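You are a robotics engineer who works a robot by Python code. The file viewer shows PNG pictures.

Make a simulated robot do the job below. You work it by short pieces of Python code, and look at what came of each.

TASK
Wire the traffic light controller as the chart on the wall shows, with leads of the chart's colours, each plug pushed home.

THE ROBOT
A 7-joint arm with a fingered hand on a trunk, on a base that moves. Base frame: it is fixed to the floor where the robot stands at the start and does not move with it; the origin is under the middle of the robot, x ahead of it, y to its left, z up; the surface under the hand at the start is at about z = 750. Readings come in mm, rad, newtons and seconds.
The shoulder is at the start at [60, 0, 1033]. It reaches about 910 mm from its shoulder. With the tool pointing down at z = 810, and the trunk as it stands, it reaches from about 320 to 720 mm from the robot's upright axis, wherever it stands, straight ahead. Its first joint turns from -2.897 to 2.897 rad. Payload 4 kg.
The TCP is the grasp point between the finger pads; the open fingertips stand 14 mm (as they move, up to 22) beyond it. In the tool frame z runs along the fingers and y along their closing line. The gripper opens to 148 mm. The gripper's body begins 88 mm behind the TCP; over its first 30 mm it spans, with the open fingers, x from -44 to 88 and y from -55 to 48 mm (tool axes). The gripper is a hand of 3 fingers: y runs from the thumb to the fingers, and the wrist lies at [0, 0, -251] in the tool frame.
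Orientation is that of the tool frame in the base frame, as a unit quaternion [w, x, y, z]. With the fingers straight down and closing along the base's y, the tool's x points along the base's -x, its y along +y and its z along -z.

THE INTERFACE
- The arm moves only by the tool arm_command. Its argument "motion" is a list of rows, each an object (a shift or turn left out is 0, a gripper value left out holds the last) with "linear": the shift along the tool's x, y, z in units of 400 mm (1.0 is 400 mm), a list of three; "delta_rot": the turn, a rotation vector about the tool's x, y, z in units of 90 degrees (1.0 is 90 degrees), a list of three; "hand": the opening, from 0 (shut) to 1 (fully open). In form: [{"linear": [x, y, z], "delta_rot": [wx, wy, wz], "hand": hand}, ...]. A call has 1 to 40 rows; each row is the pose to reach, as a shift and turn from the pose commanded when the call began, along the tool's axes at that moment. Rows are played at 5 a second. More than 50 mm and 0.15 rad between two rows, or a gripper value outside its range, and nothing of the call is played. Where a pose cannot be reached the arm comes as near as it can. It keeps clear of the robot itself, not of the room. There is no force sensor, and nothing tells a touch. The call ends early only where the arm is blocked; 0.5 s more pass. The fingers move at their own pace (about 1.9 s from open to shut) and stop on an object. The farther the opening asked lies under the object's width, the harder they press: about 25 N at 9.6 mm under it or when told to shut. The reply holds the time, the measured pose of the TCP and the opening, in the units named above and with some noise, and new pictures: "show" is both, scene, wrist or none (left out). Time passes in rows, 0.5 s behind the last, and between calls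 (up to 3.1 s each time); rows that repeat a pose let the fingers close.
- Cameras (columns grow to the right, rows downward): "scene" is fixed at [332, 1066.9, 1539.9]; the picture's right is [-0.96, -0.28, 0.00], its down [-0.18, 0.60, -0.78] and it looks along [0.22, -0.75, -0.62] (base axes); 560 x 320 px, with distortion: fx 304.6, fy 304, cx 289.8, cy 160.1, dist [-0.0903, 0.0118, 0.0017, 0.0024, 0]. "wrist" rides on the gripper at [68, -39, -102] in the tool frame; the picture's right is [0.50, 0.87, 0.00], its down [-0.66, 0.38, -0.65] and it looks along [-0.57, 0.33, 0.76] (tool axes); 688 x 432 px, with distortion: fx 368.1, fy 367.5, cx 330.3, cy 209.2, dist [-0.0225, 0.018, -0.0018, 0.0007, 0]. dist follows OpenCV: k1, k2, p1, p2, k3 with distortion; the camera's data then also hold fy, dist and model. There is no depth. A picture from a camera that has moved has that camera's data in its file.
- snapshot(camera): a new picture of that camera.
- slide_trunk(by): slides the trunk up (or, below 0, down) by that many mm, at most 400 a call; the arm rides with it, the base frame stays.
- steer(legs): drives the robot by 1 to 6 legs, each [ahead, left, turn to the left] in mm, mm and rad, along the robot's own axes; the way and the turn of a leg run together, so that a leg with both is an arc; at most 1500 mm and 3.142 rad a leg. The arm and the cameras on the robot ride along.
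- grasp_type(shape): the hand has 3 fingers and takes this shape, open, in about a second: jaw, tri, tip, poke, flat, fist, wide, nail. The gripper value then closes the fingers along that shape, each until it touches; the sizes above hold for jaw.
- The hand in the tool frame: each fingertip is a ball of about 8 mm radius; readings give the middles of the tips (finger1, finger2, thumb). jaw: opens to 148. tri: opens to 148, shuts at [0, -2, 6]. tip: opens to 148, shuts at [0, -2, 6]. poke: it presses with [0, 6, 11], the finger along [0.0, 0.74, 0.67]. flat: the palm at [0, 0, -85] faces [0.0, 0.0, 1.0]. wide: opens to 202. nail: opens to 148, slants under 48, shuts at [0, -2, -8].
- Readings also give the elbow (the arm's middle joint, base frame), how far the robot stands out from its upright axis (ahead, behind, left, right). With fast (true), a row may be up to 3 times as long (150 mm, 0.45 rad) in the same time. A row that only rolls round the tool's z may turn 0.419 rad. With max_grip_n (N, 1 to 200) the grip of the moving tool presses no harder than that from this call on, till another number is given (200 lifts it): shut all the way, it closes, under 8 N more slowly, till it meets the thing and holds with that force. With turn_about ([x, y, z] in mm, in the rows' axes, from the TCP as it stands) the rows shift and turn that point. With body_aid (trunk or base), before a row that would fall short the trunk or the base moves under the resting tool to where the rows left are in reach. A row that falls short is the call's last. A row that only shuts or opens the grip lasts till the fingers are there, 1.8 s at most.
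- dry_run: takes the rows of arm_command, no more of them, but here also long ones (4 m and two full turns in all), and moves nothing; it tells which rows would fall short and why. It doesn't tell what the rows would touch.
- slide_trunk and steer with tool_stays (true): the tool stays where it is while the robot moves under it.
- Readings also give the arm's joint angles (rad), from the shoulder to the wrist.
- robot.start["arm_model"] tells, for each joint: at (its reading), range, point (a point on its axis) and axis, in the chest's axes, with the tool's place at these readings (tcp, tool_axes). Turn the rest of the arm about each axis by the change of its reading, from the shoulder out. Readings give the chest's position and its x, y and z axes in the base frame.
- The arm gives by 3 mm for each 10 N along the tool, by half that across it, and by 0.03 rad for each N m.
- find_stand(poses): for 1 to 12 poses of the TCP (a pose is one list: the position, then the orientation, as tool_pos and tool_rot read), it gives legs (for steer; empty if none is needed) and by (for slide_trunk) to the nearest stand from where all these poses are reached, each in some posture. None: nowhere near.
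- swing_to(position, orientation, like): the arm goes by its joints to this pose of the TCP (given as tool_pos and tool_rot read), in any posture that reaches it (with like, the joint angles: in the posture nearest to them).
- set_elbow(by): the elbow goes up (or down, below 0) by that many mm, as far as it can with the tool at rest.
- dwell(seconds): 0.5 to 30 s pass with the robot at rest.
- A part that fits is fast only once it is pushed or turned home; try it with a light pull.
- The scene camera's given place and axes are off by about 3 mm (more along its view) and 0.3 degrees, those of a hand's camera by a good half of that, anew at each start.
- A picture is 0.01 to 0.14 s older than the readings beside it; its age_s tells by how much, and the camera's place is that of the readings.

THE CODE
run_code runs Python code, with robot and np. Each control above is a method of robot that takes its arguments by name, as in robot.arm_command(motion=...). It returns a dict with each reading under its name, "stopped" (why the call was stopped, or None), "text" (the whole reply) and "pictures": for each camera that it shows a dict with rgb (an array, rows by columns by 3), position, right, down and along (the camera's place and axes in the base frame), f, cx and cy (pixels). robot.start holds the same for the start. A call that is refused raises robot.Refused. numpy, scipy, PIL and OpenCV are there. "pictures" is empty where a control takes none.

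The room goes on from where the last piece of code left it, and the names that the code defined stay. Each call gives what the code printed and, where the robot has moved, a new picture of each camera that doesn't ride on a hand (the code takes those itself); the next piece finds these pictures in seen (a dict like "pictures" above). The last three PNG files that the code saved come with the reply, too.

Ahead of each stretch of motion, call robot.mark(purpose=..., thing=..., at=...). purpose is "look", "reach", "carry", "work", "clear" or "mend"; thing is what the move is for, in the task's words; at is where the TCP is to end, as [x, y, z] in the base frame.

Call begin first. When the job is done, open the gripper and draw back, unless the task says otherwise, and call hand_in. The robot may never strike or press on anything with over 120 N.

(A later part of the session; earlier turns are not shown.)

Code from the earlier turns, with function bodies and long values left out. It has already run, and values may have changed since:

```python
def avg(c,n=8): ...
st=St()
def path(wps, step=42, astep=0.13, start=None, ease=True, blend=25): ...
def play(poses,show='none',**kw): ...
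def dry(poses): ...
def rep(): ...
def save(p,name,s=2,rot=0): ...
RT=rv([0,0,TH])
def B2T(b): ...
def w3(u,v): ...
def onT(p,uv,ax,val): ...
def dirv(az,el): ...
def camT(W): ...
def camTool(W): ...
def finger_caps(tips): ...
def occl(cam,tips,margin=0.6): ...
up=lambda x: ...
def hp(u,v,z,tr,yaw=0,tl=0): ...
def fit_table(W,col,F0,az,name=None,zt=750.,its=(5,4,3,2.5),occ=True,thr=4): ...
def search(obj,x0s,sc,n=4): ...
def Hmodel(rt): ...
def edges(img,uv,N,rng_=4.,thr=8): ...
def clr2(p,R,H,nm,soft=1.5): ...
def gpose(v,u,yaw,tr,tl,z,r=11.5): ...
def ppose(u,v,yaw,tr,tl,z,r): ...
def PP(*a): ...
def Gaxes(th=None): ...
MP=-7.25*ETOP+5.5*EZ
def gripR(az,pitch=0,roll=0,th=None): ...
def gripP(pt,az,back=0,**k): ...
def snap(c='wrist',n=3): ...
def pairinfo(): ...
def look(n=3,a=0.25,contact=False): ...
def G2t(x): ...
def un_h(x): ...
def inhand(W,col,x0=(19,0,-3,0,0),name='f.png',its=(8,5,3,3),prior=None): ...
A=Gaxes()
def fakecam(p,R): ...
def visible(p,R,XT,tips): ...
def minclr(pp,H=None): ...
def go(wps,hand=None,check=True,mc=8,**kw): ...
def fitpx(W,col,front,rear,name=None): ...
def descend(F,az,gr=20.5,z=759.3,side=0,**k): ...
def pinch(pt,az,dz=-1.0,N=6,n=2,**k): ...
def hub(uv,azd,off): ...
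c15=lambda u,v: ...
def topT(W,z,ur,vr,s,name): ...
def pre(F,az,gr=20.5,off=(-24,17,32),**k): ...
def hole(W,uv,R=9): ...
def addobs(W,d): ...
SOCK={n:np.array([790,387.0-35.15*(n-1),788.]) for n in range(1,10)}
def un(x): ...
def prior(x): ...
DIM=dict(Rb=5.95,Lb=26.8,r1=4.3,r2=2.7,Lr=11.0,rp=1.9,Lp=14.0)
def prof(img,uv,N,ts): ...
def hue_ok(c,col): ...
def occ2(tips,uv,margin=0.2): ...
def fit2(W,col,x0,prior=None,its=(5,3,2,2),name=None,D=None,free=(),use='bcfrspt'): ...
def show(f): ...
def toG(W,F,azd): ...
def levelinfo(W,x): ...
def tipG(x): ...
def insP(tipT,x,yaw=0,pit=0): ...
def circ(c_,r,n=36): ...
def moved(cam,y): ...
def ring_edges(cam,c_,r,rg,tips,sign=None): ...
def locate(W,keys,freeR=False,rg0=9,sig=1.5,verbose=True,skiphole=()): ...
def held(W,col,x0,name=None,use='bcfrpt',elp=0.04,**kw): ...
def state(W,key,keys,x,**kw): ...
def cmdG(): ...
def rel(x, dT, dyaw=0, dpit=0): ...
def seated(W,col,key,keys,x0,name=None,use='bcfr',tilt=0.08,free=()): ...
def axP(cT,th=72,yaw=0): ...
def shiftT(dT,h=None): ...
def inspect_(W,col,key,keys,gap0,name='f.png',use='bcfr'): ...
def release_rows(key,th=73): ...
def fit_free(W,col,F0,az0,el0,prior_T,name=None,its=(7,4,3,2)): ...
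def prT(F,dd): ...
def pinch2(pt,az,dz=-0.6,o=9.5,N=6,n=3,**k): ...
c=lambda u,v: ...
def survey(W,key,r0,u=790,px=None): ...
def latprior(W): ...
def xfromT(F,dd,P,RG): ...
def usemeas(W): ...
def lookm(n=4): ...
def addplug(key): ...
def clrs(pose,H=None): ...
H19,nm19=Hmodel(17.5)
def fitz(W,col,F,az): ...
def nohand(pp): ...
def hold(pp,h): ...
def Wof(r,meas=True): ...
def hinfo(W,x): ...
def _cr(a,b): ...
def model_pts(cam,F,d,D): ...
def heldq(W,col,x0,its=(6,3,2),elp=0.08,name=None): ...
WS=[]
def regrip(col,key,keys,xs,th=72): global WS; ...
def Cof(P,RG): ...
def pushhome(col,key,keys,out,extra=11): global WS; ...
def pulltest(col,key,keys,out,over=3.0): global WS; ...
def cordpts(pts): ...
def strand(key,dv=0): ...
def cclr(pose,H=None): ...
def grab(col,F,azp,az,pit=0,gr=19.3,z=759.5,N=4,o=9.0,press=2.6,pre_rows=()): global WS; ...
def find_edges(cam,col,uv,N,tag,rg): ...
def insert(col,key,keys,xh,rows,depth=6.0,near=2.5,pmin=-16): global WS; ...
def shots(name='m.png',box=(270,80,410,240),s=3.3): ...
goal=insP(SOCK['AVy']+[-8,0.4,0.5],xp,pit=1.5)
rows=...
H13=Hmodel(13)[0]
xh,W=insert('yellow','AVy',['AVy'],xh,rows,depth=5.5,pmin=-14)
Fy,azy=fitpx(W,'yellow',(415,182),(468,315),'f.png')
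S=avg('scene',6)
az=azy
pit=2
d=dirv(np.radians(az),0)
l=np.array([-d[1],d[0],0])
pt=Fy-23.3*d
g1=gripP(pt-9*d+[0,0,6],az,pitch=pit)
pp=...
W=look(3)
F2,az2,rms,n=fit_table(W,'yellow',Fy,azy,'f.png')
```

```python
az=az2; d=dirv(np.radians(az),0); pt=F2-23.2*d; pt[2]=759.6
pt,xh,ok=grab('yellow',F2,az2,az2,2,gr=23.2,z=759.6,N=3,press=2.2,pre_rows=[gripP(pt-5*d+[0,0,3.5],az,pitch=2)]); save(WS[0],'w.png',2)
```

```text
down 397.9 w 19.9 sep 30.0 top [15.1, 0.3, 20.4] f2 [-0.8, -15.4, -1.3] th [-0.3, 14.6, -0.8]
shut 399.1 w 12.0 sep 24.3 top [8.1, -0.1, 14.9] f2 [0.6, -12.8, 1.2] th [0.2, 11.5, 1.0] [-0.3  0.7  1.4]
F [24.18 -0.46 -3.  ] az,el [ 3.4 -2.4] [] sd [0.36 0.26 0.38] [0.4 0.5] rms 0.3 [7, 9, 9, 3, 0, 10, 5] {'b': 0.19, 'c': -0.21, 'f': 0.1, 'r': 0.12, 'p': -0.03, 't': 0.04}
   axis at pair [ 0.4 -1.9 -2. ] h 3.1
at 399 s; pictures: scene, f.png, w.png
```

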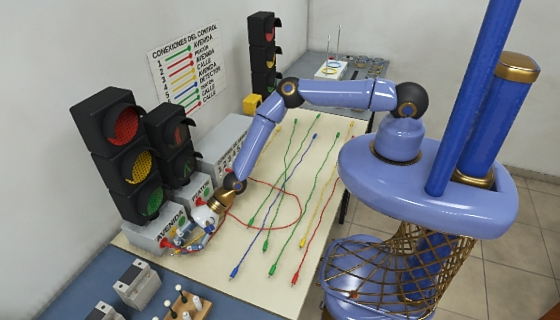

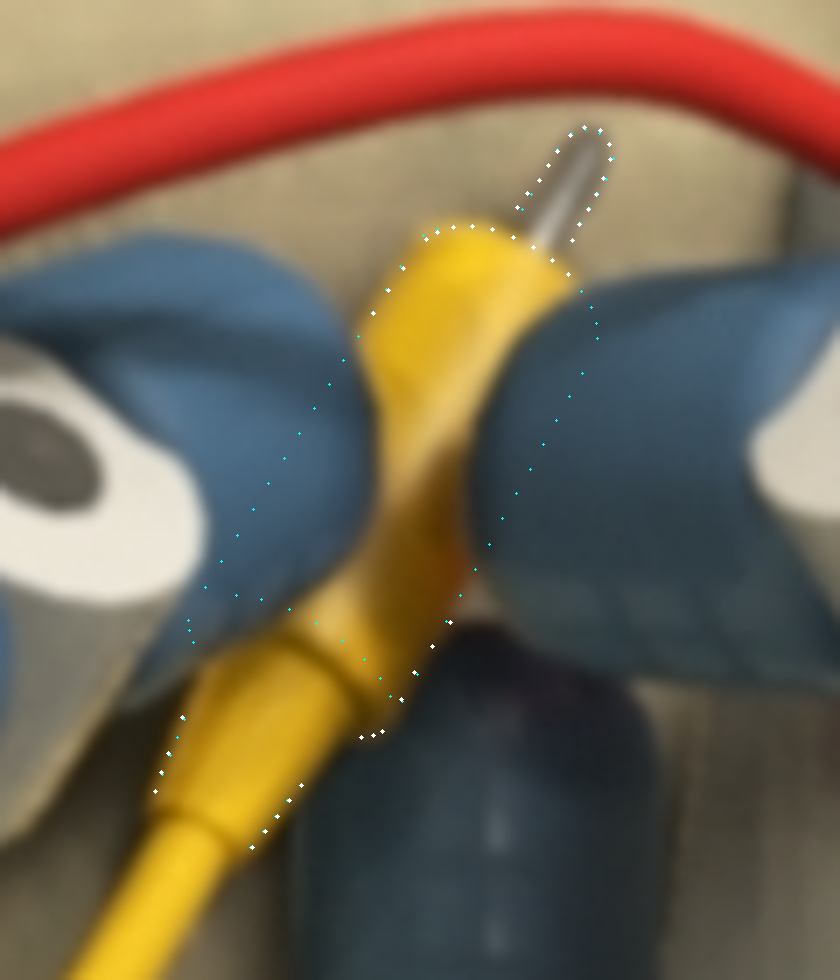

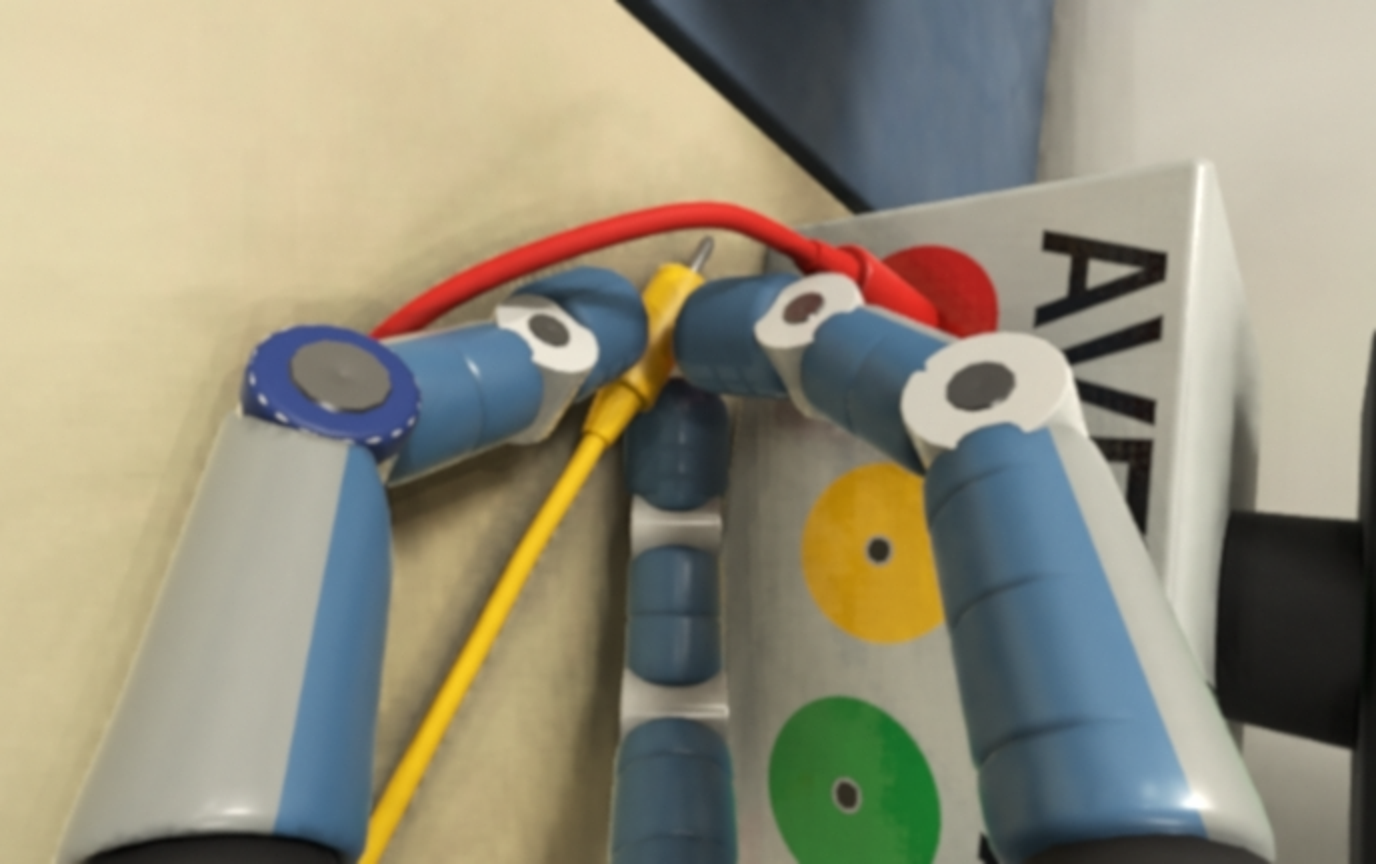

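```python
xp=xh.copy(); xp[4]+=np.radians(2); xp[2]+=0.2
goal=insP(SOCK['AVy']+[-8,0.4,0.5],xp)
l=np.array([-d[1],d[0],0])
rows=[gripP(pt+[0,0,0.2],az,pitch=2),gripP(pt-2*d+[0,0,3.5],az,pitch=2)]
rows=nohand(rows+path([gripP(pt-20*d-7*l+[0,0,9],az-8,pitch=2),gripP([740,668,784],35,pitch=1),goal],start=rows[-1],step=20,astep=0.145,blend=6))
print(len(rows),[float(minclr([q],H13)) for q in rows],dry(rows)[:30])
robot.mark(purpose='carry',thing='yellow lead, plug to AVENIDA yellow',at=goal[0].round(0).tolist())
xh,W=insert('yellow','AVy',['AVy'],xh,rows,depth=6); shots(); save(WS[-1],'w.png',2)
if W is not None: xs,gap,dd,P,RG=seated(W,'yellow','AVy',['AVy'],xh,'f.png'); print('lag',(P-cmdG()[0]).round(2))
```

```text
12 [-3.8, -3.0, 5.4, 17.9, 21.9, 26.2, 26.5, 24.2, 22.0, 19.8, 17.6, 16.5] every row is in reach
fingerti
402.0 w 11.9 sep 22.5 top [8.1, -0.1, 14.9] f2 [1.9, -11.5, 2.0] th [0.7, 10.9, 1.0]
F [25.63  0.63 -3.18] az,el [7.4 3.2] [] sd [0.38 0.26 0.39] [0.4 0.6] rms 0.24 [7, 9, 10, 3, 0, 10, 5] {'b': -0.01, 'c': -0.1, 'f': 0.07, 'r': 0.3, 'p': 0.17, 't': -0.06}
   axis at pair [ 1.3 -2.5 -4.6] h 6.0
holes ['AVy'] rings {'AVy': 35} shift [0.1  0.52 0.4 ] rot [ 0.2 -1.9 -1.1] [] rms 0.54
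tip rel socket [-6.98  1.57  0.7 ] plug yaw,pitch [3.8 3.6]
403.6 w 11.9 sep 23.0 top [8.1, -0.1, 14.9] f2 [0.8, -12.1, 2.5] th [0.7, 10.9, 1.0]
F [25.99  1.01 -2.36] az,el [7.2 6. ] [] sd [0.36 0.27 0.4 ] [0.8 1.1] rms 0.32 [8, 7, 11, 3, 0, 10, 1] {'b': 0.1, 'c': -0.24, 'f': 0.01, 'r': 0.59, 'p': -0.04, 't': -0.13}
   axis at pair [ 0.8 -2.2 -5. ] h 6.8
holes ['AVy'] rings {'AVy': 31} shift [-0.03  0.24 -0.32] rot [ 0.5 -0.8 -1.7] [] rms 0.97
tip rel socket [-1.71  0.01  1.58] plug yaw,pitch [1.2 3.9]
405.6 w 9.4 sep 20.2 top [10.5, -0.2, 15.3] f2 [0.6, -10.2, 0.1] th [0.9, 10.0, 1.2]
holes [] rings {'AVy': 24} shift [ 0.34  0.08 -0.46] rot [ 0.5 -0.4 -1.5] [] rms 0.17
F [25.88  1.59 -1.32] az,el [6.  2.5] [] sd [5.96 0.87 0.67] [4.4 4.4] rms nan [0, 0, 0, 0, 0, 0, 0] {}
GAP 7.69 yaw,pitch [0.1 0.3] pair mid - axis [0.  1.  3.1] pair rel socket [-32.8   0.9   2.9]
lag [-0.   -1.5  -0.34]
at 406 s; pictures: scene, m.png, w.png, f.png
```

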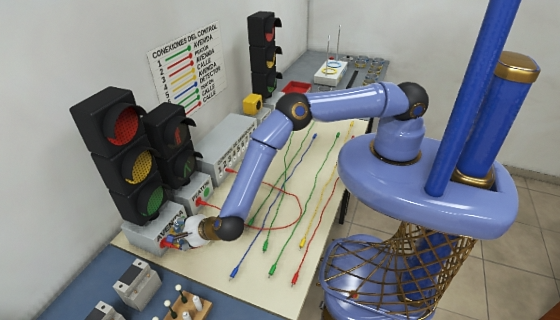

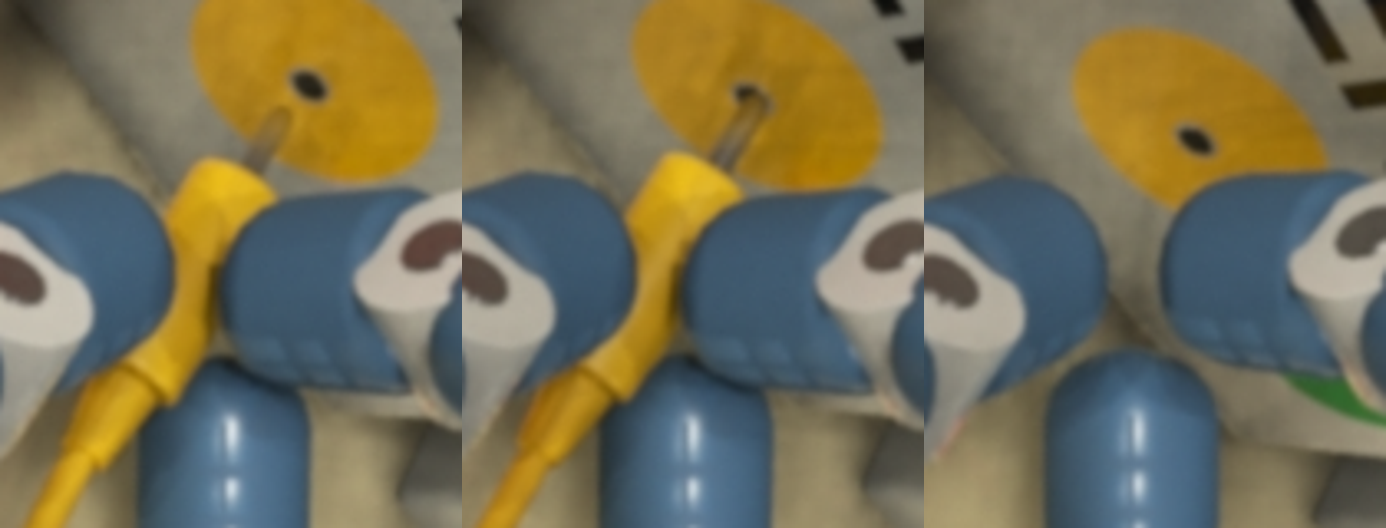

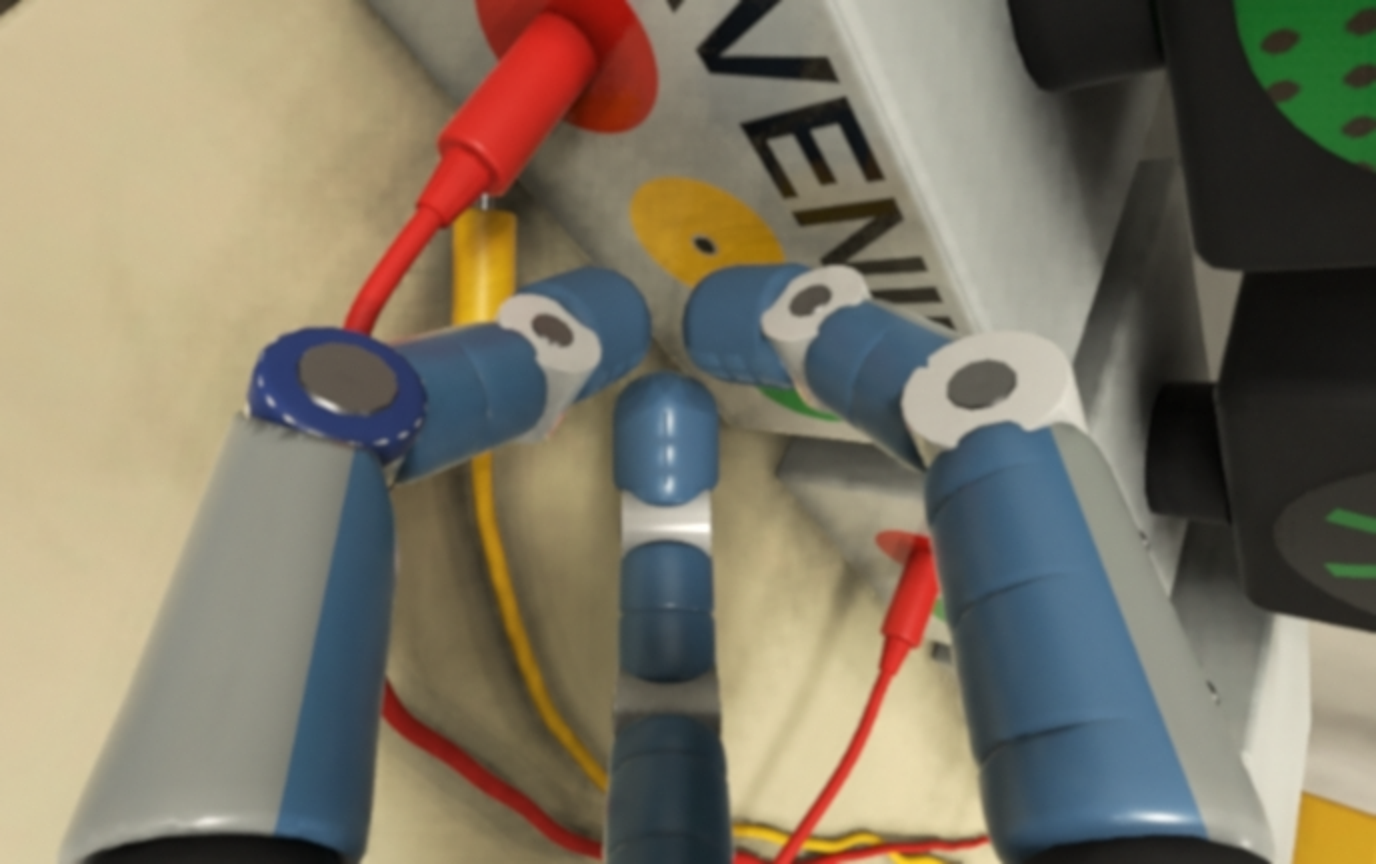

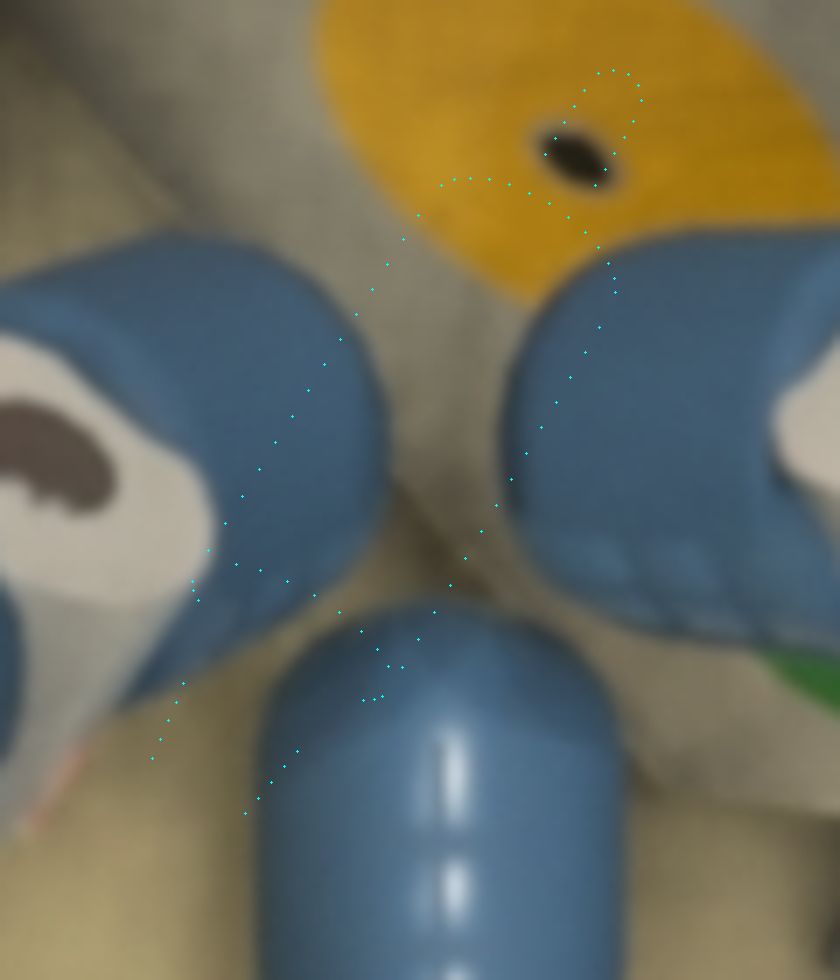

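```python
W=look(3); Fy,azy=fitpx(W,'yellow',(485,218),(482,335),'f.png')
print('yellow cord',onT(W,[w3(482,460),w3(490,550),w3(520,650),w3(570,735),w3(605,778)],2,752).round(0).tolist())
for gr in (19,21):
  for pit in (0,3):
    pt=Fy-gr*dirv(np.radians(azy),0); pt[2]=759; print(pt.round(1),clrs(gripP(pt,azy,pitch=pit),H19),cclr(gripP(pt,azy,pitch=pit)))
print('tip',(Fy+13.8*dirv(np.radians(azy),0)).round(1))
```

```text
yellow [775.3 699.  756. ] 37.4 init [774.9 698.6 756. ] 36.6 rms 0.82 32
yellow cord [[736.0, 666.0, 752.0], [721.0, 652.0, 752.0], [706.0, 630.0, 752.0], [695.0, 602.0, 752.0], [689.0, 583.0, 752.0]]
[760.3 687.5 759. ] {'av': (8.9, 'f1'), 'plugAVr': (5.1, 'f1')} {'AVr': (-6.2, 'th')}
[760.3 687.5 759. ] {'av': (9.8, 'f1'), 'plugAVr': (5.6, 'f1')} {'AVr': (-6.9, 'th')}
[758.7 686.3 759. ] {'av': (10.5, 'f1'), 'plugAVr': (6.3, 'f1')} {'AVr': (-6.3, 'th')}
[758.7 686.3 759. ] {'av': (11.4, 'f1'), 'plugAVr': (6.8, 'f1')} {'AVr': (-7.1, 'th')}
tip [786.3 707.4 756. ]
at 406 s; pictures: f.png
```

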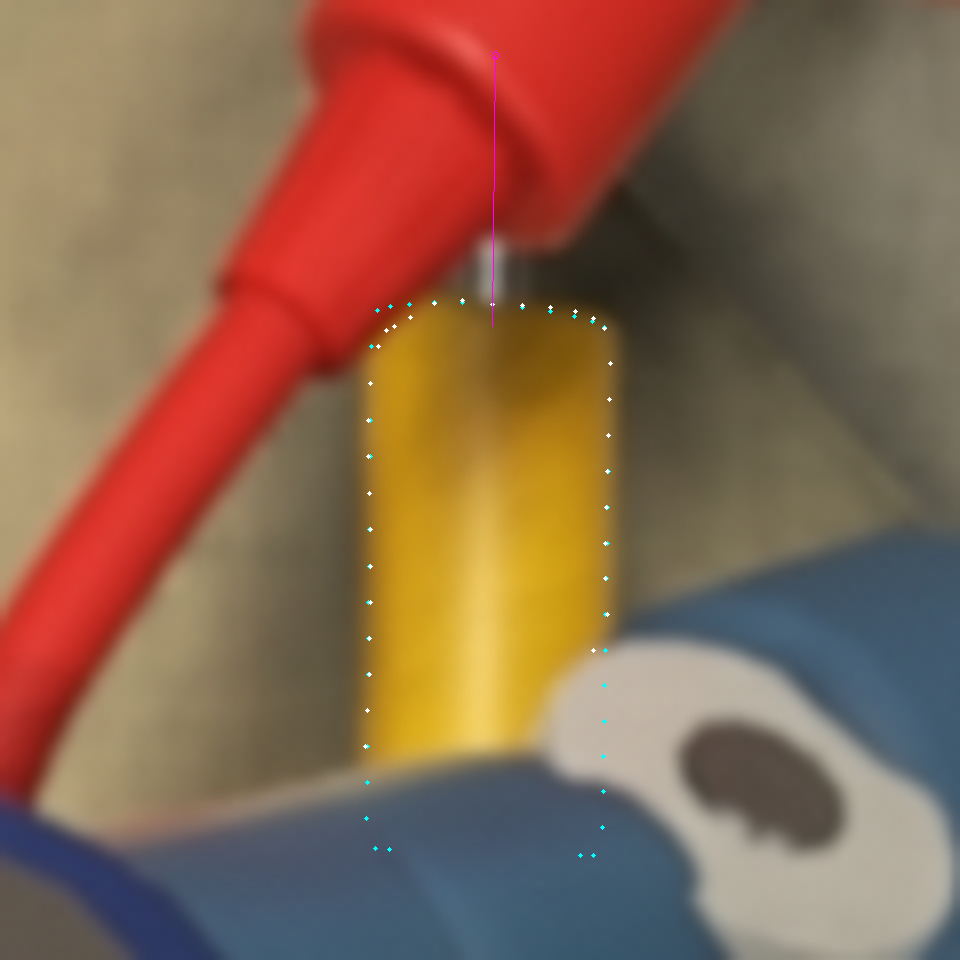

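```python
def insert(col,key,keys,xh,rows,depth=5.5,one=2.6):
    global WS; WS=[]; log=[]
    r=play(rows,show='wrist')
    for it in range(3):
        W=Wof(r); WS.append(W); print(r['time_s'],pairinfo())
        if r.get('stopped'): return xh,None
        xh,ok=heldq(W,col,xh,its=(6,3,2) if it==0 else (3.4,2),elp=0.08 if it==0 else 0.04); hinfo(W,xh)
        if not ok: print('NO PLUG FIT'); return xh,None
        e,an,P,RG=state(W,key,keys,xh); c=np.array([0,-e[1],-e[2]]); n=np.linalg.norm(c)
        if n>12: print('far off'); return xh,None
        dy=-an[0]*0.7 if abs(an[0])>5 else 0
        if (n<=one and not dy) or it==2: break
        q=rel(xh,np.array([min(-4.0,e[0]+2),0,0])-e,dy,0); r=play(nohand(path([q],step=6,astep=0.08,ease=False)),show='wrist')
    us=[u for u in (-3.6,-1.2) if u>e[0]+1]
    if not us and n>0.8: us=[e[0]]
    us+=[1.2,3.4,depth]
    r=play([shiftT(c+[u-e[0],0,0]) for u in us],show='wrist'); W=Wof(r); WS.append(W); print(r['time_s'],pairinfo())
    return xh,W
az=azy; d=dirv(np.radians(az),0); l=np.array([-d[1],d[0],0]); pt=Fy-20.3*d; pt[2]=759.6
g1=gripP(pt-3*d+[0,0,8],az,pitch=1)
pp=hold(path([gripP(pt-9*d-7*l+[0,0,21],az-14,pitch=0),g1],step=18,astep=0.145,blend=5),18.5/148)
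print(len(pp),[float(minclr([q],H19)) for q in pp],dry(pp)[:25])
robot.mark(purpose='mend',thing='yellow lead for AVENIDA, left plug',at=g1[0].round(0).tolist())
play(pp,max_grip_n=200); W=look(2); print(W['res'],pairinfo())
F2,az2,rms,n=fit_table(W,'yellow',Fy,azy); print(F2.round(1),az2,rms,n)
if rms<0.6 and n>15 and np.linalg.norm(F2-Fy)<4:
    az=az2; d=dirv(np.radians(az),0); pt=F2-20.3*d; pt[2]=759.6
    pt,xh,ok=grab('yellow',F2,az2,az2,1,gr=20.3,z=759.6,N=4,press=2.4,pre_rows=[gripP(pt-1*d+[0,0,4.5],az,pitch=1)]); W=WS[0]
save(W,'w.png',2)
```

```text
7 [7.3, 9.3, 9.9, 10.8, 11.6, 9.8, 7.5] every row is in reach
fin
[-0.17839657 -0.18307317  0.05541936] w 19.2 sep 30.5 top [14.8, 0.0, 20.1] f2 [-0.1, -16.0, -0.7] th [-0.2, 14.5, -1.1]
[776.6 699.2 756. ] 37.273264790179006 0.18558900340075637 27
down 408.5 w 17.8 sep 30.5 top [14.8, 0.0, 20.1] f2 [-0.1, -16.0, -0.7] th [-0.2, 14.5, -1.1]
shut 410.0 w 15.0 sep 23.5 top [8.7, 0.0, 15.7] f2 [1.0, -12.1, 1.9] th [-0.3, 11.3, 1.0] [0.9 0.5 1. ]
F [18.84 -1.83 -2.75] az,el [-0.  -0.9] [] sd [0.4  0.27 0.39] [1.  1.5] rms 0.35 [9, 10, 6, 3, 0, 5, 0] {'b': 0.02, 'c': 0.21, 'f': 0.01, 'r': -0.23, 'p': -0.33}
   axis at pair [ 0.4 -1.8 -2.5] h 3.9
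at 410 s; pictures: scene, f.png, w.png
```

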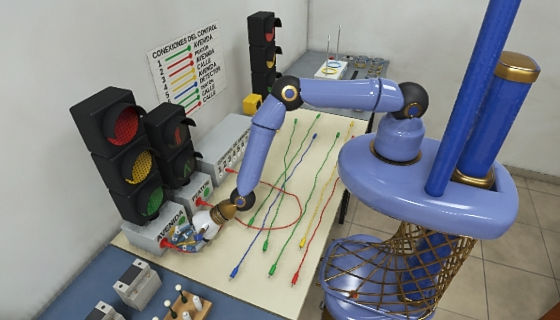

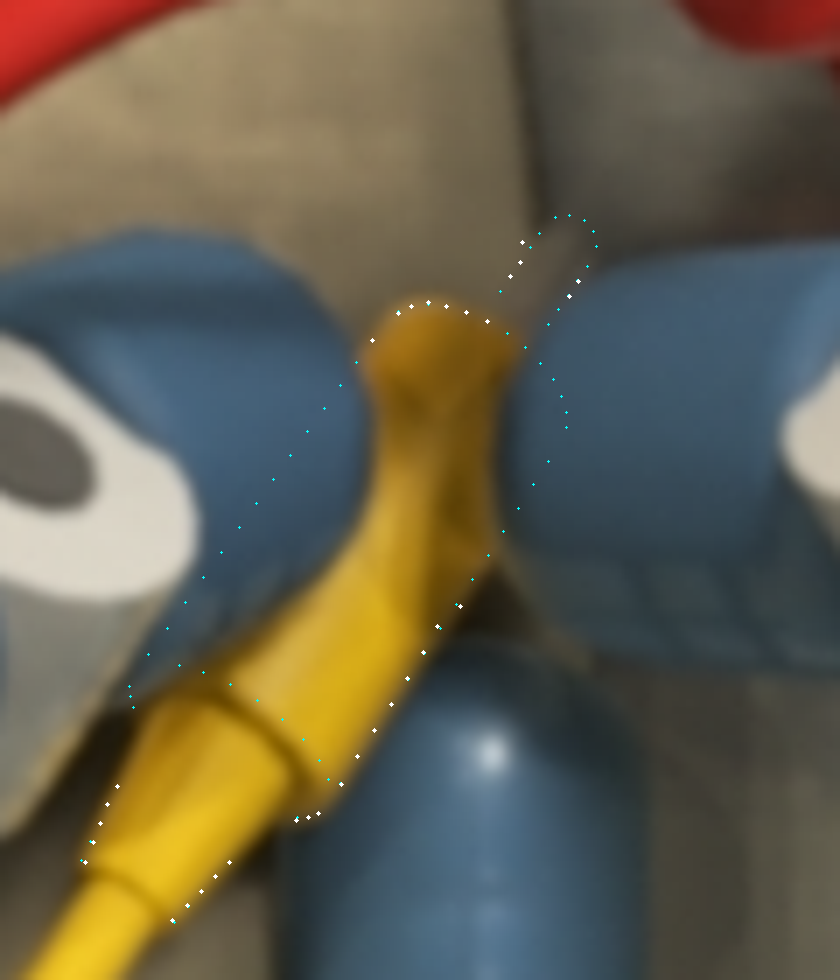

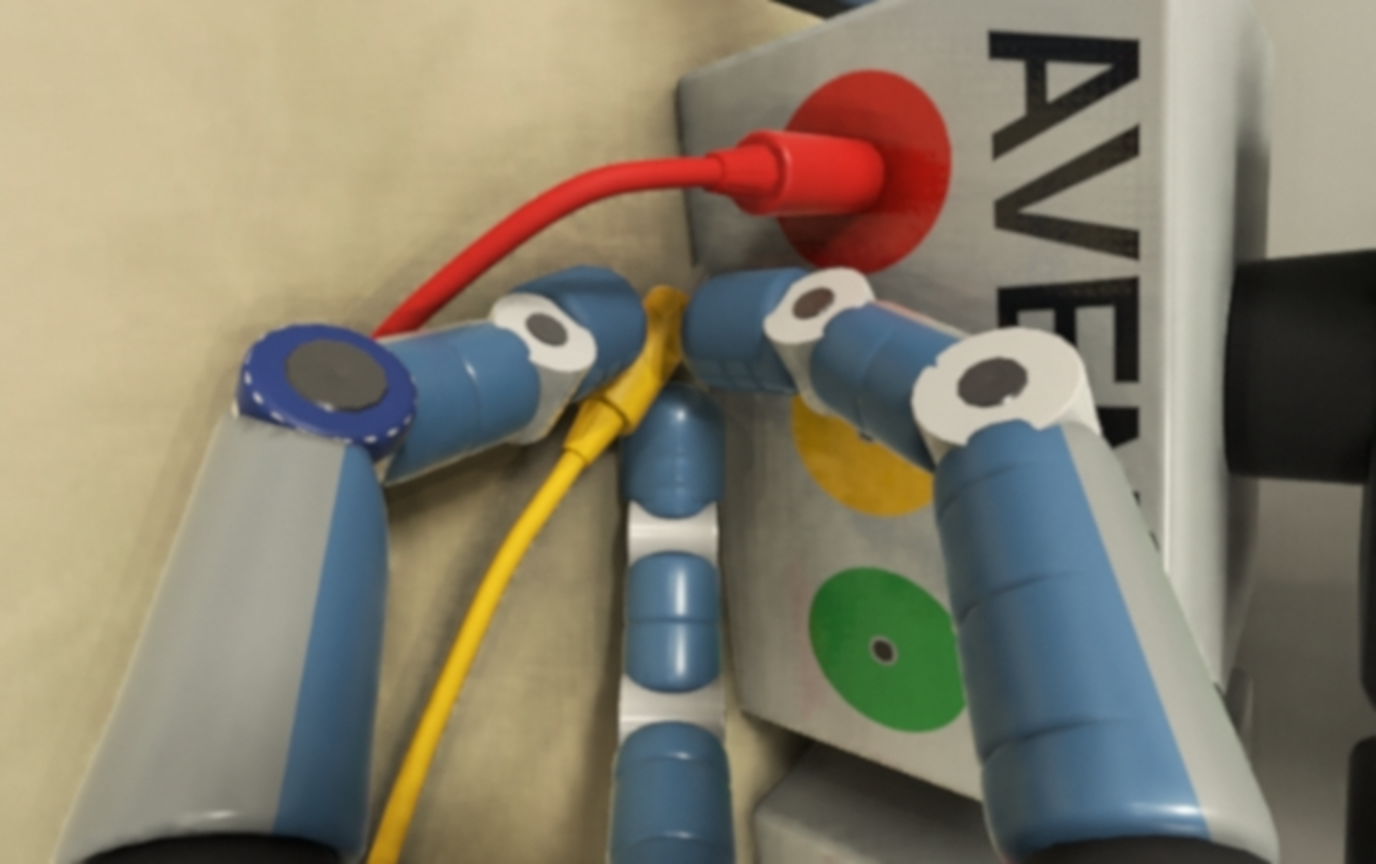

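```python
def predict(xh,dp=3.5,dz=-1.3):
    x=xh.copy(); x[2]+=dz+xh[0]*np.radians(dp); x[4]+=np.radians(dp); return x
def insgoal(key,xp,back,pit=2.0): return insP(SOCK[key]+[-back,0.3,0.2],xp,pit=pit)
xp=predict(xh); goal=insgoal('AVy',xp,7); ga=insgoal('AVy',xp,12)
rows=[gripP(pt+[0,0,0.2],az,pitch=1),gripP(pt-1.5*d+[0,0,4],az,pitch=1)]
rows=nohand(rows+path([gripP(pt+[-10,-8,16],az-13,pitch=1),ga],start=rows[-1],step=18,astep=0.145,blend=6,ease=False)+[goal])
tipu=[round(float((B2T(q[0]+q[1]@MP)+RT.T@q[1]@A@tipG(xh))[0]),1) for q in rows]
print(len(rows),[float(minclr([q],H13)) for q in rows],tipu,dry(rows)[:30])
robot.mark(purpose='carry',thing='yellow lead, plug to AVENIDA yellow',at=goal[0].round(0).tolist())
xh,W=insert('yellow','AVy',['AVy'],xp,rows); shots(); save(WS[-1],'w.png',2)
if W is not None: xs,gap,dd,P,RG=seated(W,'yellow','AVy',['AVy'],xh,'f.png'); print('lag',(P-cmdG()[0]).round(2))
```

```text
8 [7.9, 8.0, 13.2, 14.1, 14.9, 16.0, 16.7, 13.9] [787.6, 786.4, 783.5, 781.1, 780.7, 779.8, 778.3, 783.3] every row is in reach
fingerti
412.1 w 10.8 sep 23.8 top [7.3, 1.8, 14.1] f2 [1.0, -12.1, 2.3] th [0.9, 11.6, 0.2]
F [20.74 -1.12 -2.2 ] az,el [4.5 4.1] [] sd [0.43 0.33 0.47] [0.5 0.7] rms 0.34 [7, 10, 5, 3, 0, 9, 5] {'b': 0.08, 'c': 0.27, 'f': -0.01, 'r': -0.57, 'p': 0.35, 't': 0.03}
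   axis at pair [ 1.  -2.7 -3.6] h 4.9
holes ['AVy'] rings {'AVy': 24} shift [ 0.3  -0.3   0.08] rot [-0.4  0.1  0.8] [] rms 0.44
tip rel socket [-4.96  2.45  0.34] plug yaw,pitch [4.4 3.5]
414.3 w 10.9 sep 21.8 top [6.6, 0.2, 14.2] f2 [0.9, -10.9, 1.1] th [0.8, 10.9, 1.9]
holes [] rings {'AVy': 21} shift [ 0.1  -0.41  0.31] rot [-0.7  0.1 -1. ] [] rms 0.18
F [19.31 -0.63 -2.49] az,el [4.8 7.4] [] sd [0.49 0.27 0.3 ] [1.3 1.9] rms 0.38 [7, 9, 7, 3, 0, 0, 0] {'b': 0.3, 'c': 0.22, 'f': -0.06, 'r': -0.59}
GAP 11.03 yaw,pitch [4.7 6.7] pair mid - axis [-0.   2.2  6.4] pair rel socket [-29.5  -0.1   2.8]
lag [-1.2   0.19 -1.15]
at 414 s; pictures: scene, m.png, w.png, f.png
```

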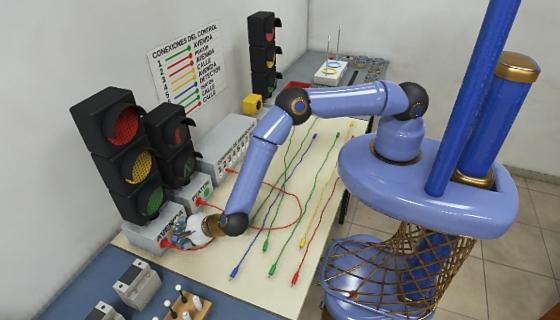

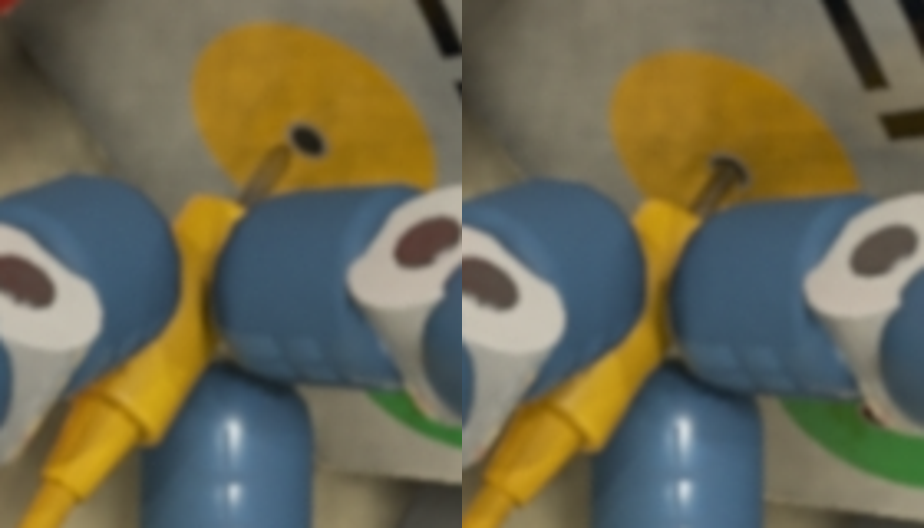

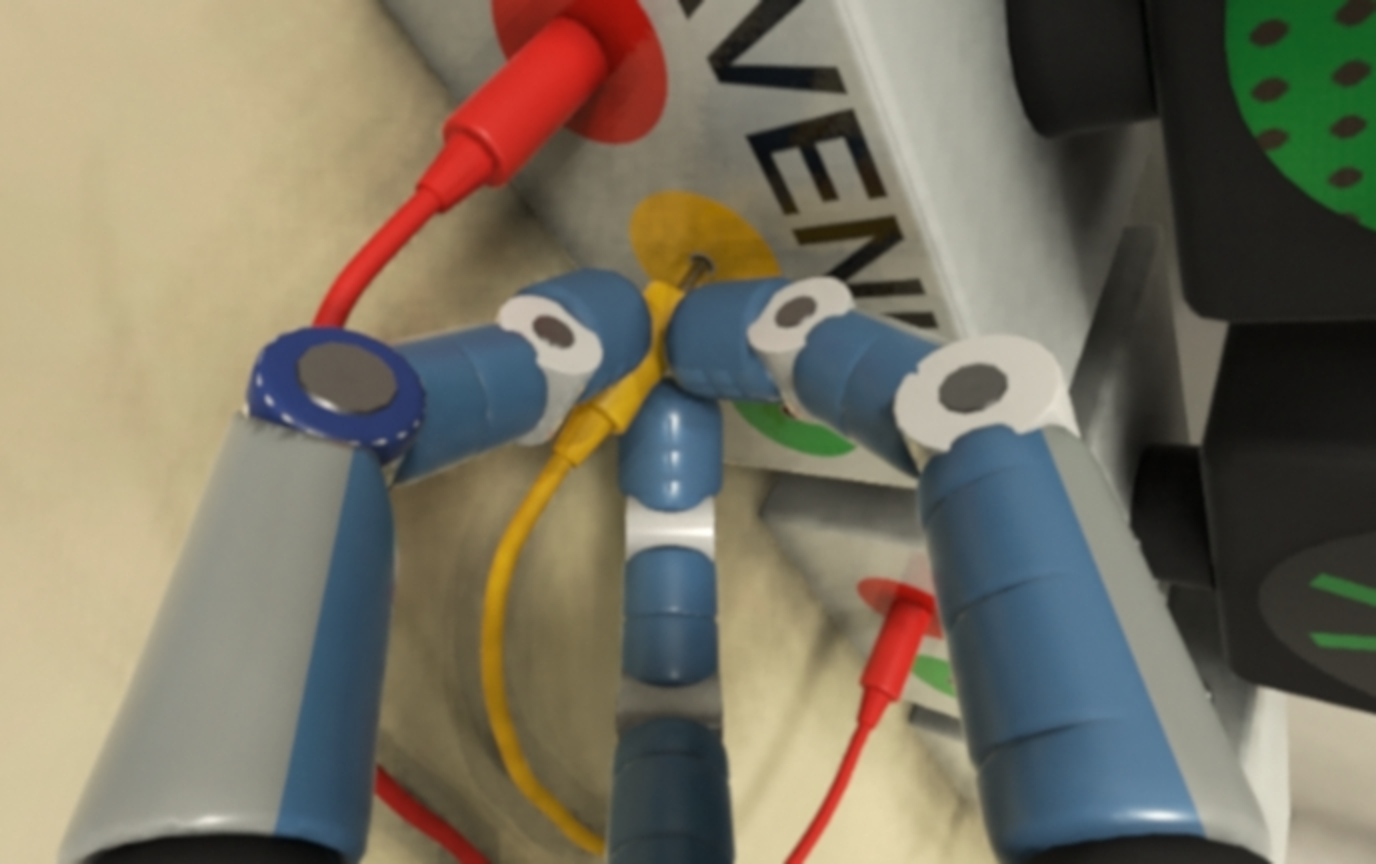

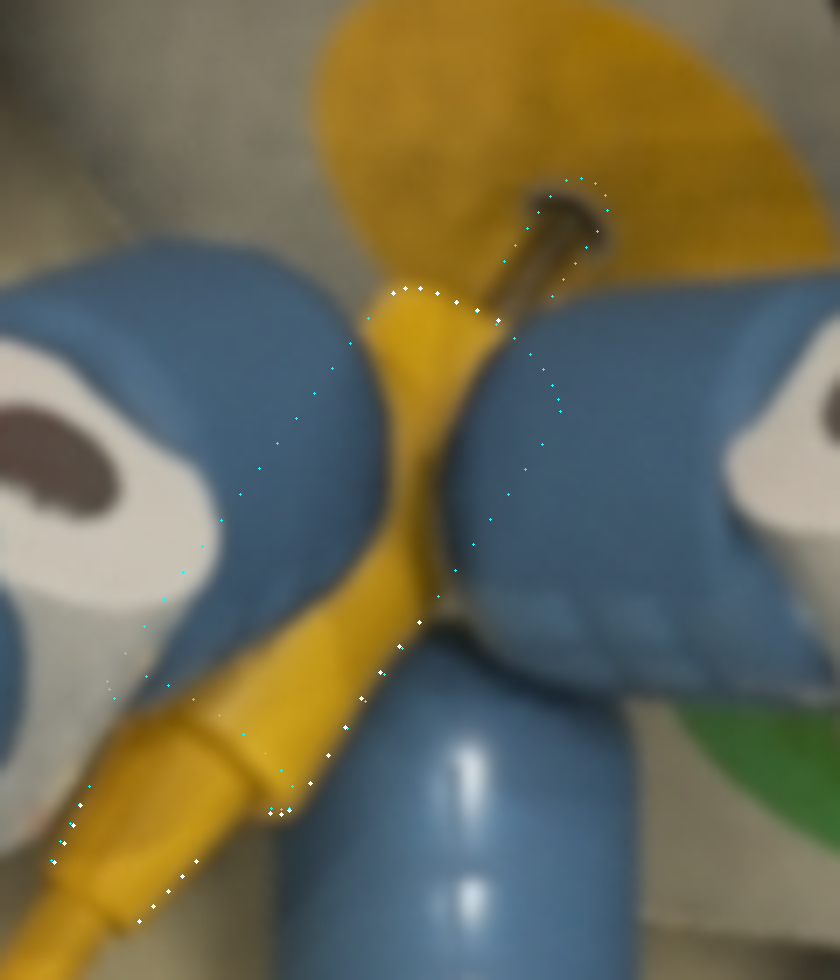

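```python
def regrip(col,key,keys,xs,th=72,back=0.3,gr=19.5):
    global WS; WS=[]; h=22/148
    q=shiftT([-back,0,0],h)
    r=play([q,q],max_grip_n=200,show='wrist'); W=Wof(r); WS.append(W); print(r['time_s'],pairinfo())
    xs,gap,dd,P,RG=seated(W,col,key,keys,xs); off=P-cmdG()[0]; print('off',off.round(2))
    cm=camTool(W); uv,N,tag=model_pts(cm,G2t(xs[:3]),A@dirv(xs[3],xs[4]),DIM); e=find_edges(cm,col,uv,N,tag,1.5); nn=int((~np.isnan(e)&np.isin(tag,list('bcfr'))).sum())
    if not(0<gap<14.5) or nn<12: print('odd gap / no plug',nn); return None
    L=gap+gr; ax=SOCK[key]-L*dd*np.array([1,0.7,0.7])
    off[0]=np.clip(off[0],-1,1)
    q=axP(ax-off,th); pp=hold(path([q],step=8,astep=0.11,ease=False),h)
    if minclr(pp,Hmodel(19)[0])<1: print('clr',clrs(q,Hmodel(19)[0]))
    play(pp)
    r=play([(q[0],q[1],0.)]*2,max_grip_n=20,show='wrist'); W=Wof(r); WS.append(W); print(r['time_s'],pairinfo())
    return inspect_(W,col,key,keys,gap)
robot.mark(purpose='work',thing='yellow lead, push the plug home in AVENIDA yellow',at=st.p.round(0).tolist())
out=regrip('yellow','AVy',['AVy'],xs); shots(); rep()
```

```text
415.7 w 22.6 sep 32.8 top [13.0, 0.1, 21.8] f2 [-0.2, -16.2, -1.4] th [-0.1, 16.5, -2.5]
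holes [] rings {'AVy': 16} shift [-0.41 -0.7   0.34] rot [-1.   0.8 -1.4] [] rms 0.14
F [17.14 -0.98 -2.45] az,el [4.4 6.3] [] sd [0.21 0.12 0.17] [0.6 0.9] rms 0.26 [25, 10, 13, 6, 0, 0, 0] {'b': -0.0, 'c': 0.39, 'f': 0.1, 'r': 0.08}
GAP 11.96 yaw,pitch [4.2 5.7] pair mid - axis [0.  2.4 2.4] pair rel socket [-29.3   0.2  -0.6]
off [ 0.33  0.4  -1.1 ]
418.0 w 7.7 sep 21.3 top [9.3, -0.5, 12.8] f2 [1.7, -10.9, 1.6] th [1.1, 10.4, 1.1]
holes [] rings {'AVy': 25} shift [-0.34 -0.32 -0.27] rot [-0.  -0.4 -0.1] [] rms 0.31
holes [] rings {'AVy': 25} shift [-0.34 -0.32 -0.27] rot [-0.  -0.4 -0.1] [] rms 0.31
F [22.13  1.75  0.62] az,el [  3.7 -12.5] [] sd [0.7  0.33 0.57] [1.6 1.7] rms 0.22 [4, 10, 9, 3, 0, 0, 0] {'b': 0.22, 'c': -0.11, 'f': -0.01, 'r': -0.26}
GAP 13.24 yaw,pitch [3.6 3.7] pair mid - axis [ 0.  -0.6 -3.9] pair rel socket [-33.4  -2.8  -5.9]
C rel socket [-31.62  -2.57  -0.79] lag [-0.05 -0.55  0.28]
t 418.0 pos [808.4, 601.5, 789.5] err [ 1.  -0.3 -0.1] rerr [-0.    -0.003 -0.001] w 7.7 tips [[7.2, 4.7, 6.0], [-9.8, 6.9, 6.0], [0.2, -11.9, 5.8]] q [-0.723, 1.501, 0.361, 1.208, 0.866, -1.215, 0.457] base [171.9, 236.1, -0.092]
at 418 s; pictures: scene, f.png, m.png
```

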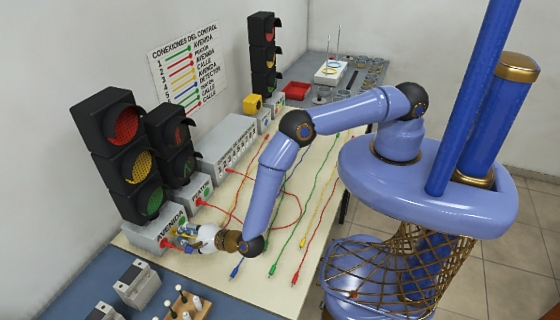

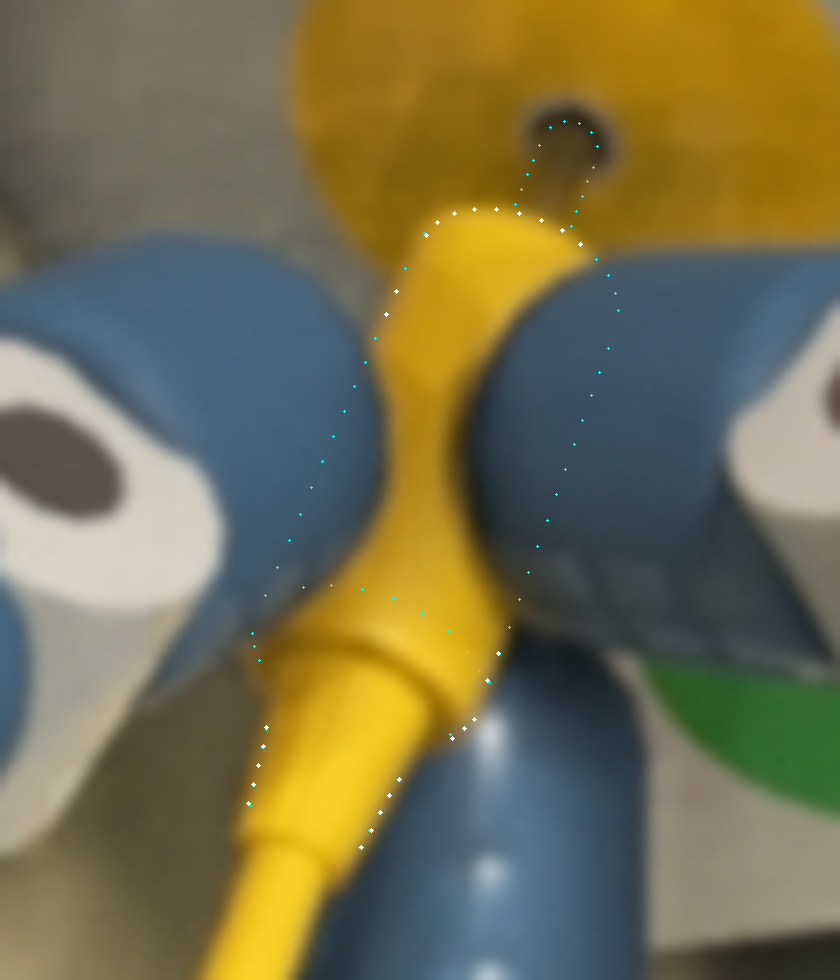

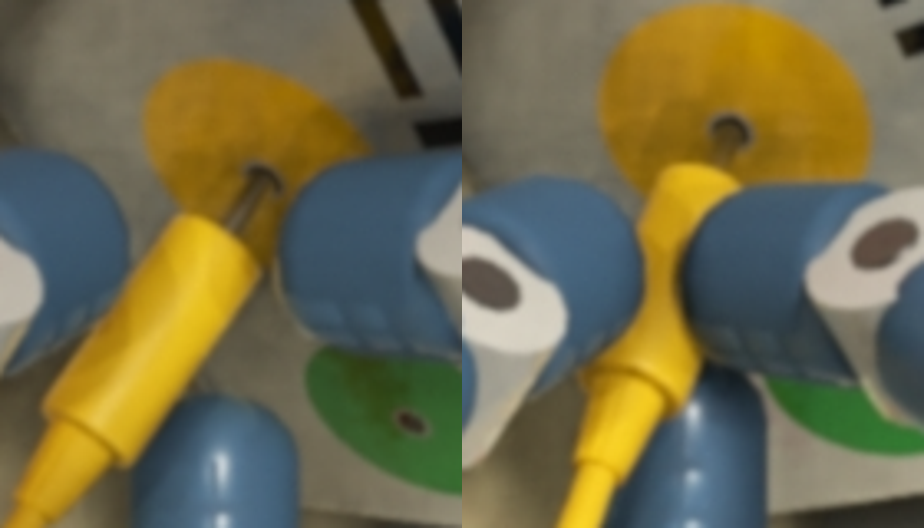

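```python
def pushhome(col,key,keys,out,extra=10.5):
    global WS; WS=[]
    xs,gap,dd,P,RG=out; c=np.clip(SOCK[key]-Cof(P,RG),-3,3)*0.55; c[0]=0; D=gap+extra
    ts=[0.12,0.35,0.6,0.82,1,1]
    r=play([shiftT(c*min(1,t*2.5)+[D*t,0,0]) for t in ts]); print(r['time_s'],pairinfo())
    W=lookm(2); WS=[W]; return inspect_(W,col,key,keys,0.5)
out=pushhome('yellow','AVy',['AVy'],out); save(WS[-1],'w.png',2); rep()
```

```text
419.7 w 7.7 sep 16.3 top [2.1, 5.7, 11.5] f2 [3.1, -2.9, 16.0] th [0.0, 7.5, 3.8]
holes [] rings {} shift [0. 0. 0.] rot [0. 0. 0.] [] rms nan
holes [] rings {} shift [0. 0. 0.] rot [0. 0. 0.] [] rms nan
F [10.89 -5.25 -0.93] az,el [  0.5 -13.2] [] sd [0.56 0.22 0.35] [1.6 1.8] rms 0.41 [3, 10, 0, 6, 0, 0, 0] {'b': 0.69, 'c': 0.09, 'r': -0.03}
GAP 4.44 yaw,pitch [0.7 3.2] pair mid - axis [0.  7.6 8.6] pair rel socket [-16.5   7.5   7.3]
C rel socket [-12.5    5.24   4.11] lag [-4.65  5.85  4.73]
t 419.7 pos [826.6, 607.1, 794.2] err [-4.6  5.9  4.2] rerr [ 0.002 -0.008  0.004] w 7.7 tips [[5.9, -3.2, 0.8], [5.2, 6.4, -0.9], [0.2, -8.5, 3.4]] q [-0.716, 1.52, 0.358, 1.127, 0.864, -1.164, 0.415] base [172.2, 236.3, -0.092]
at 420 s; pictures: scene, f.png, w.png
```

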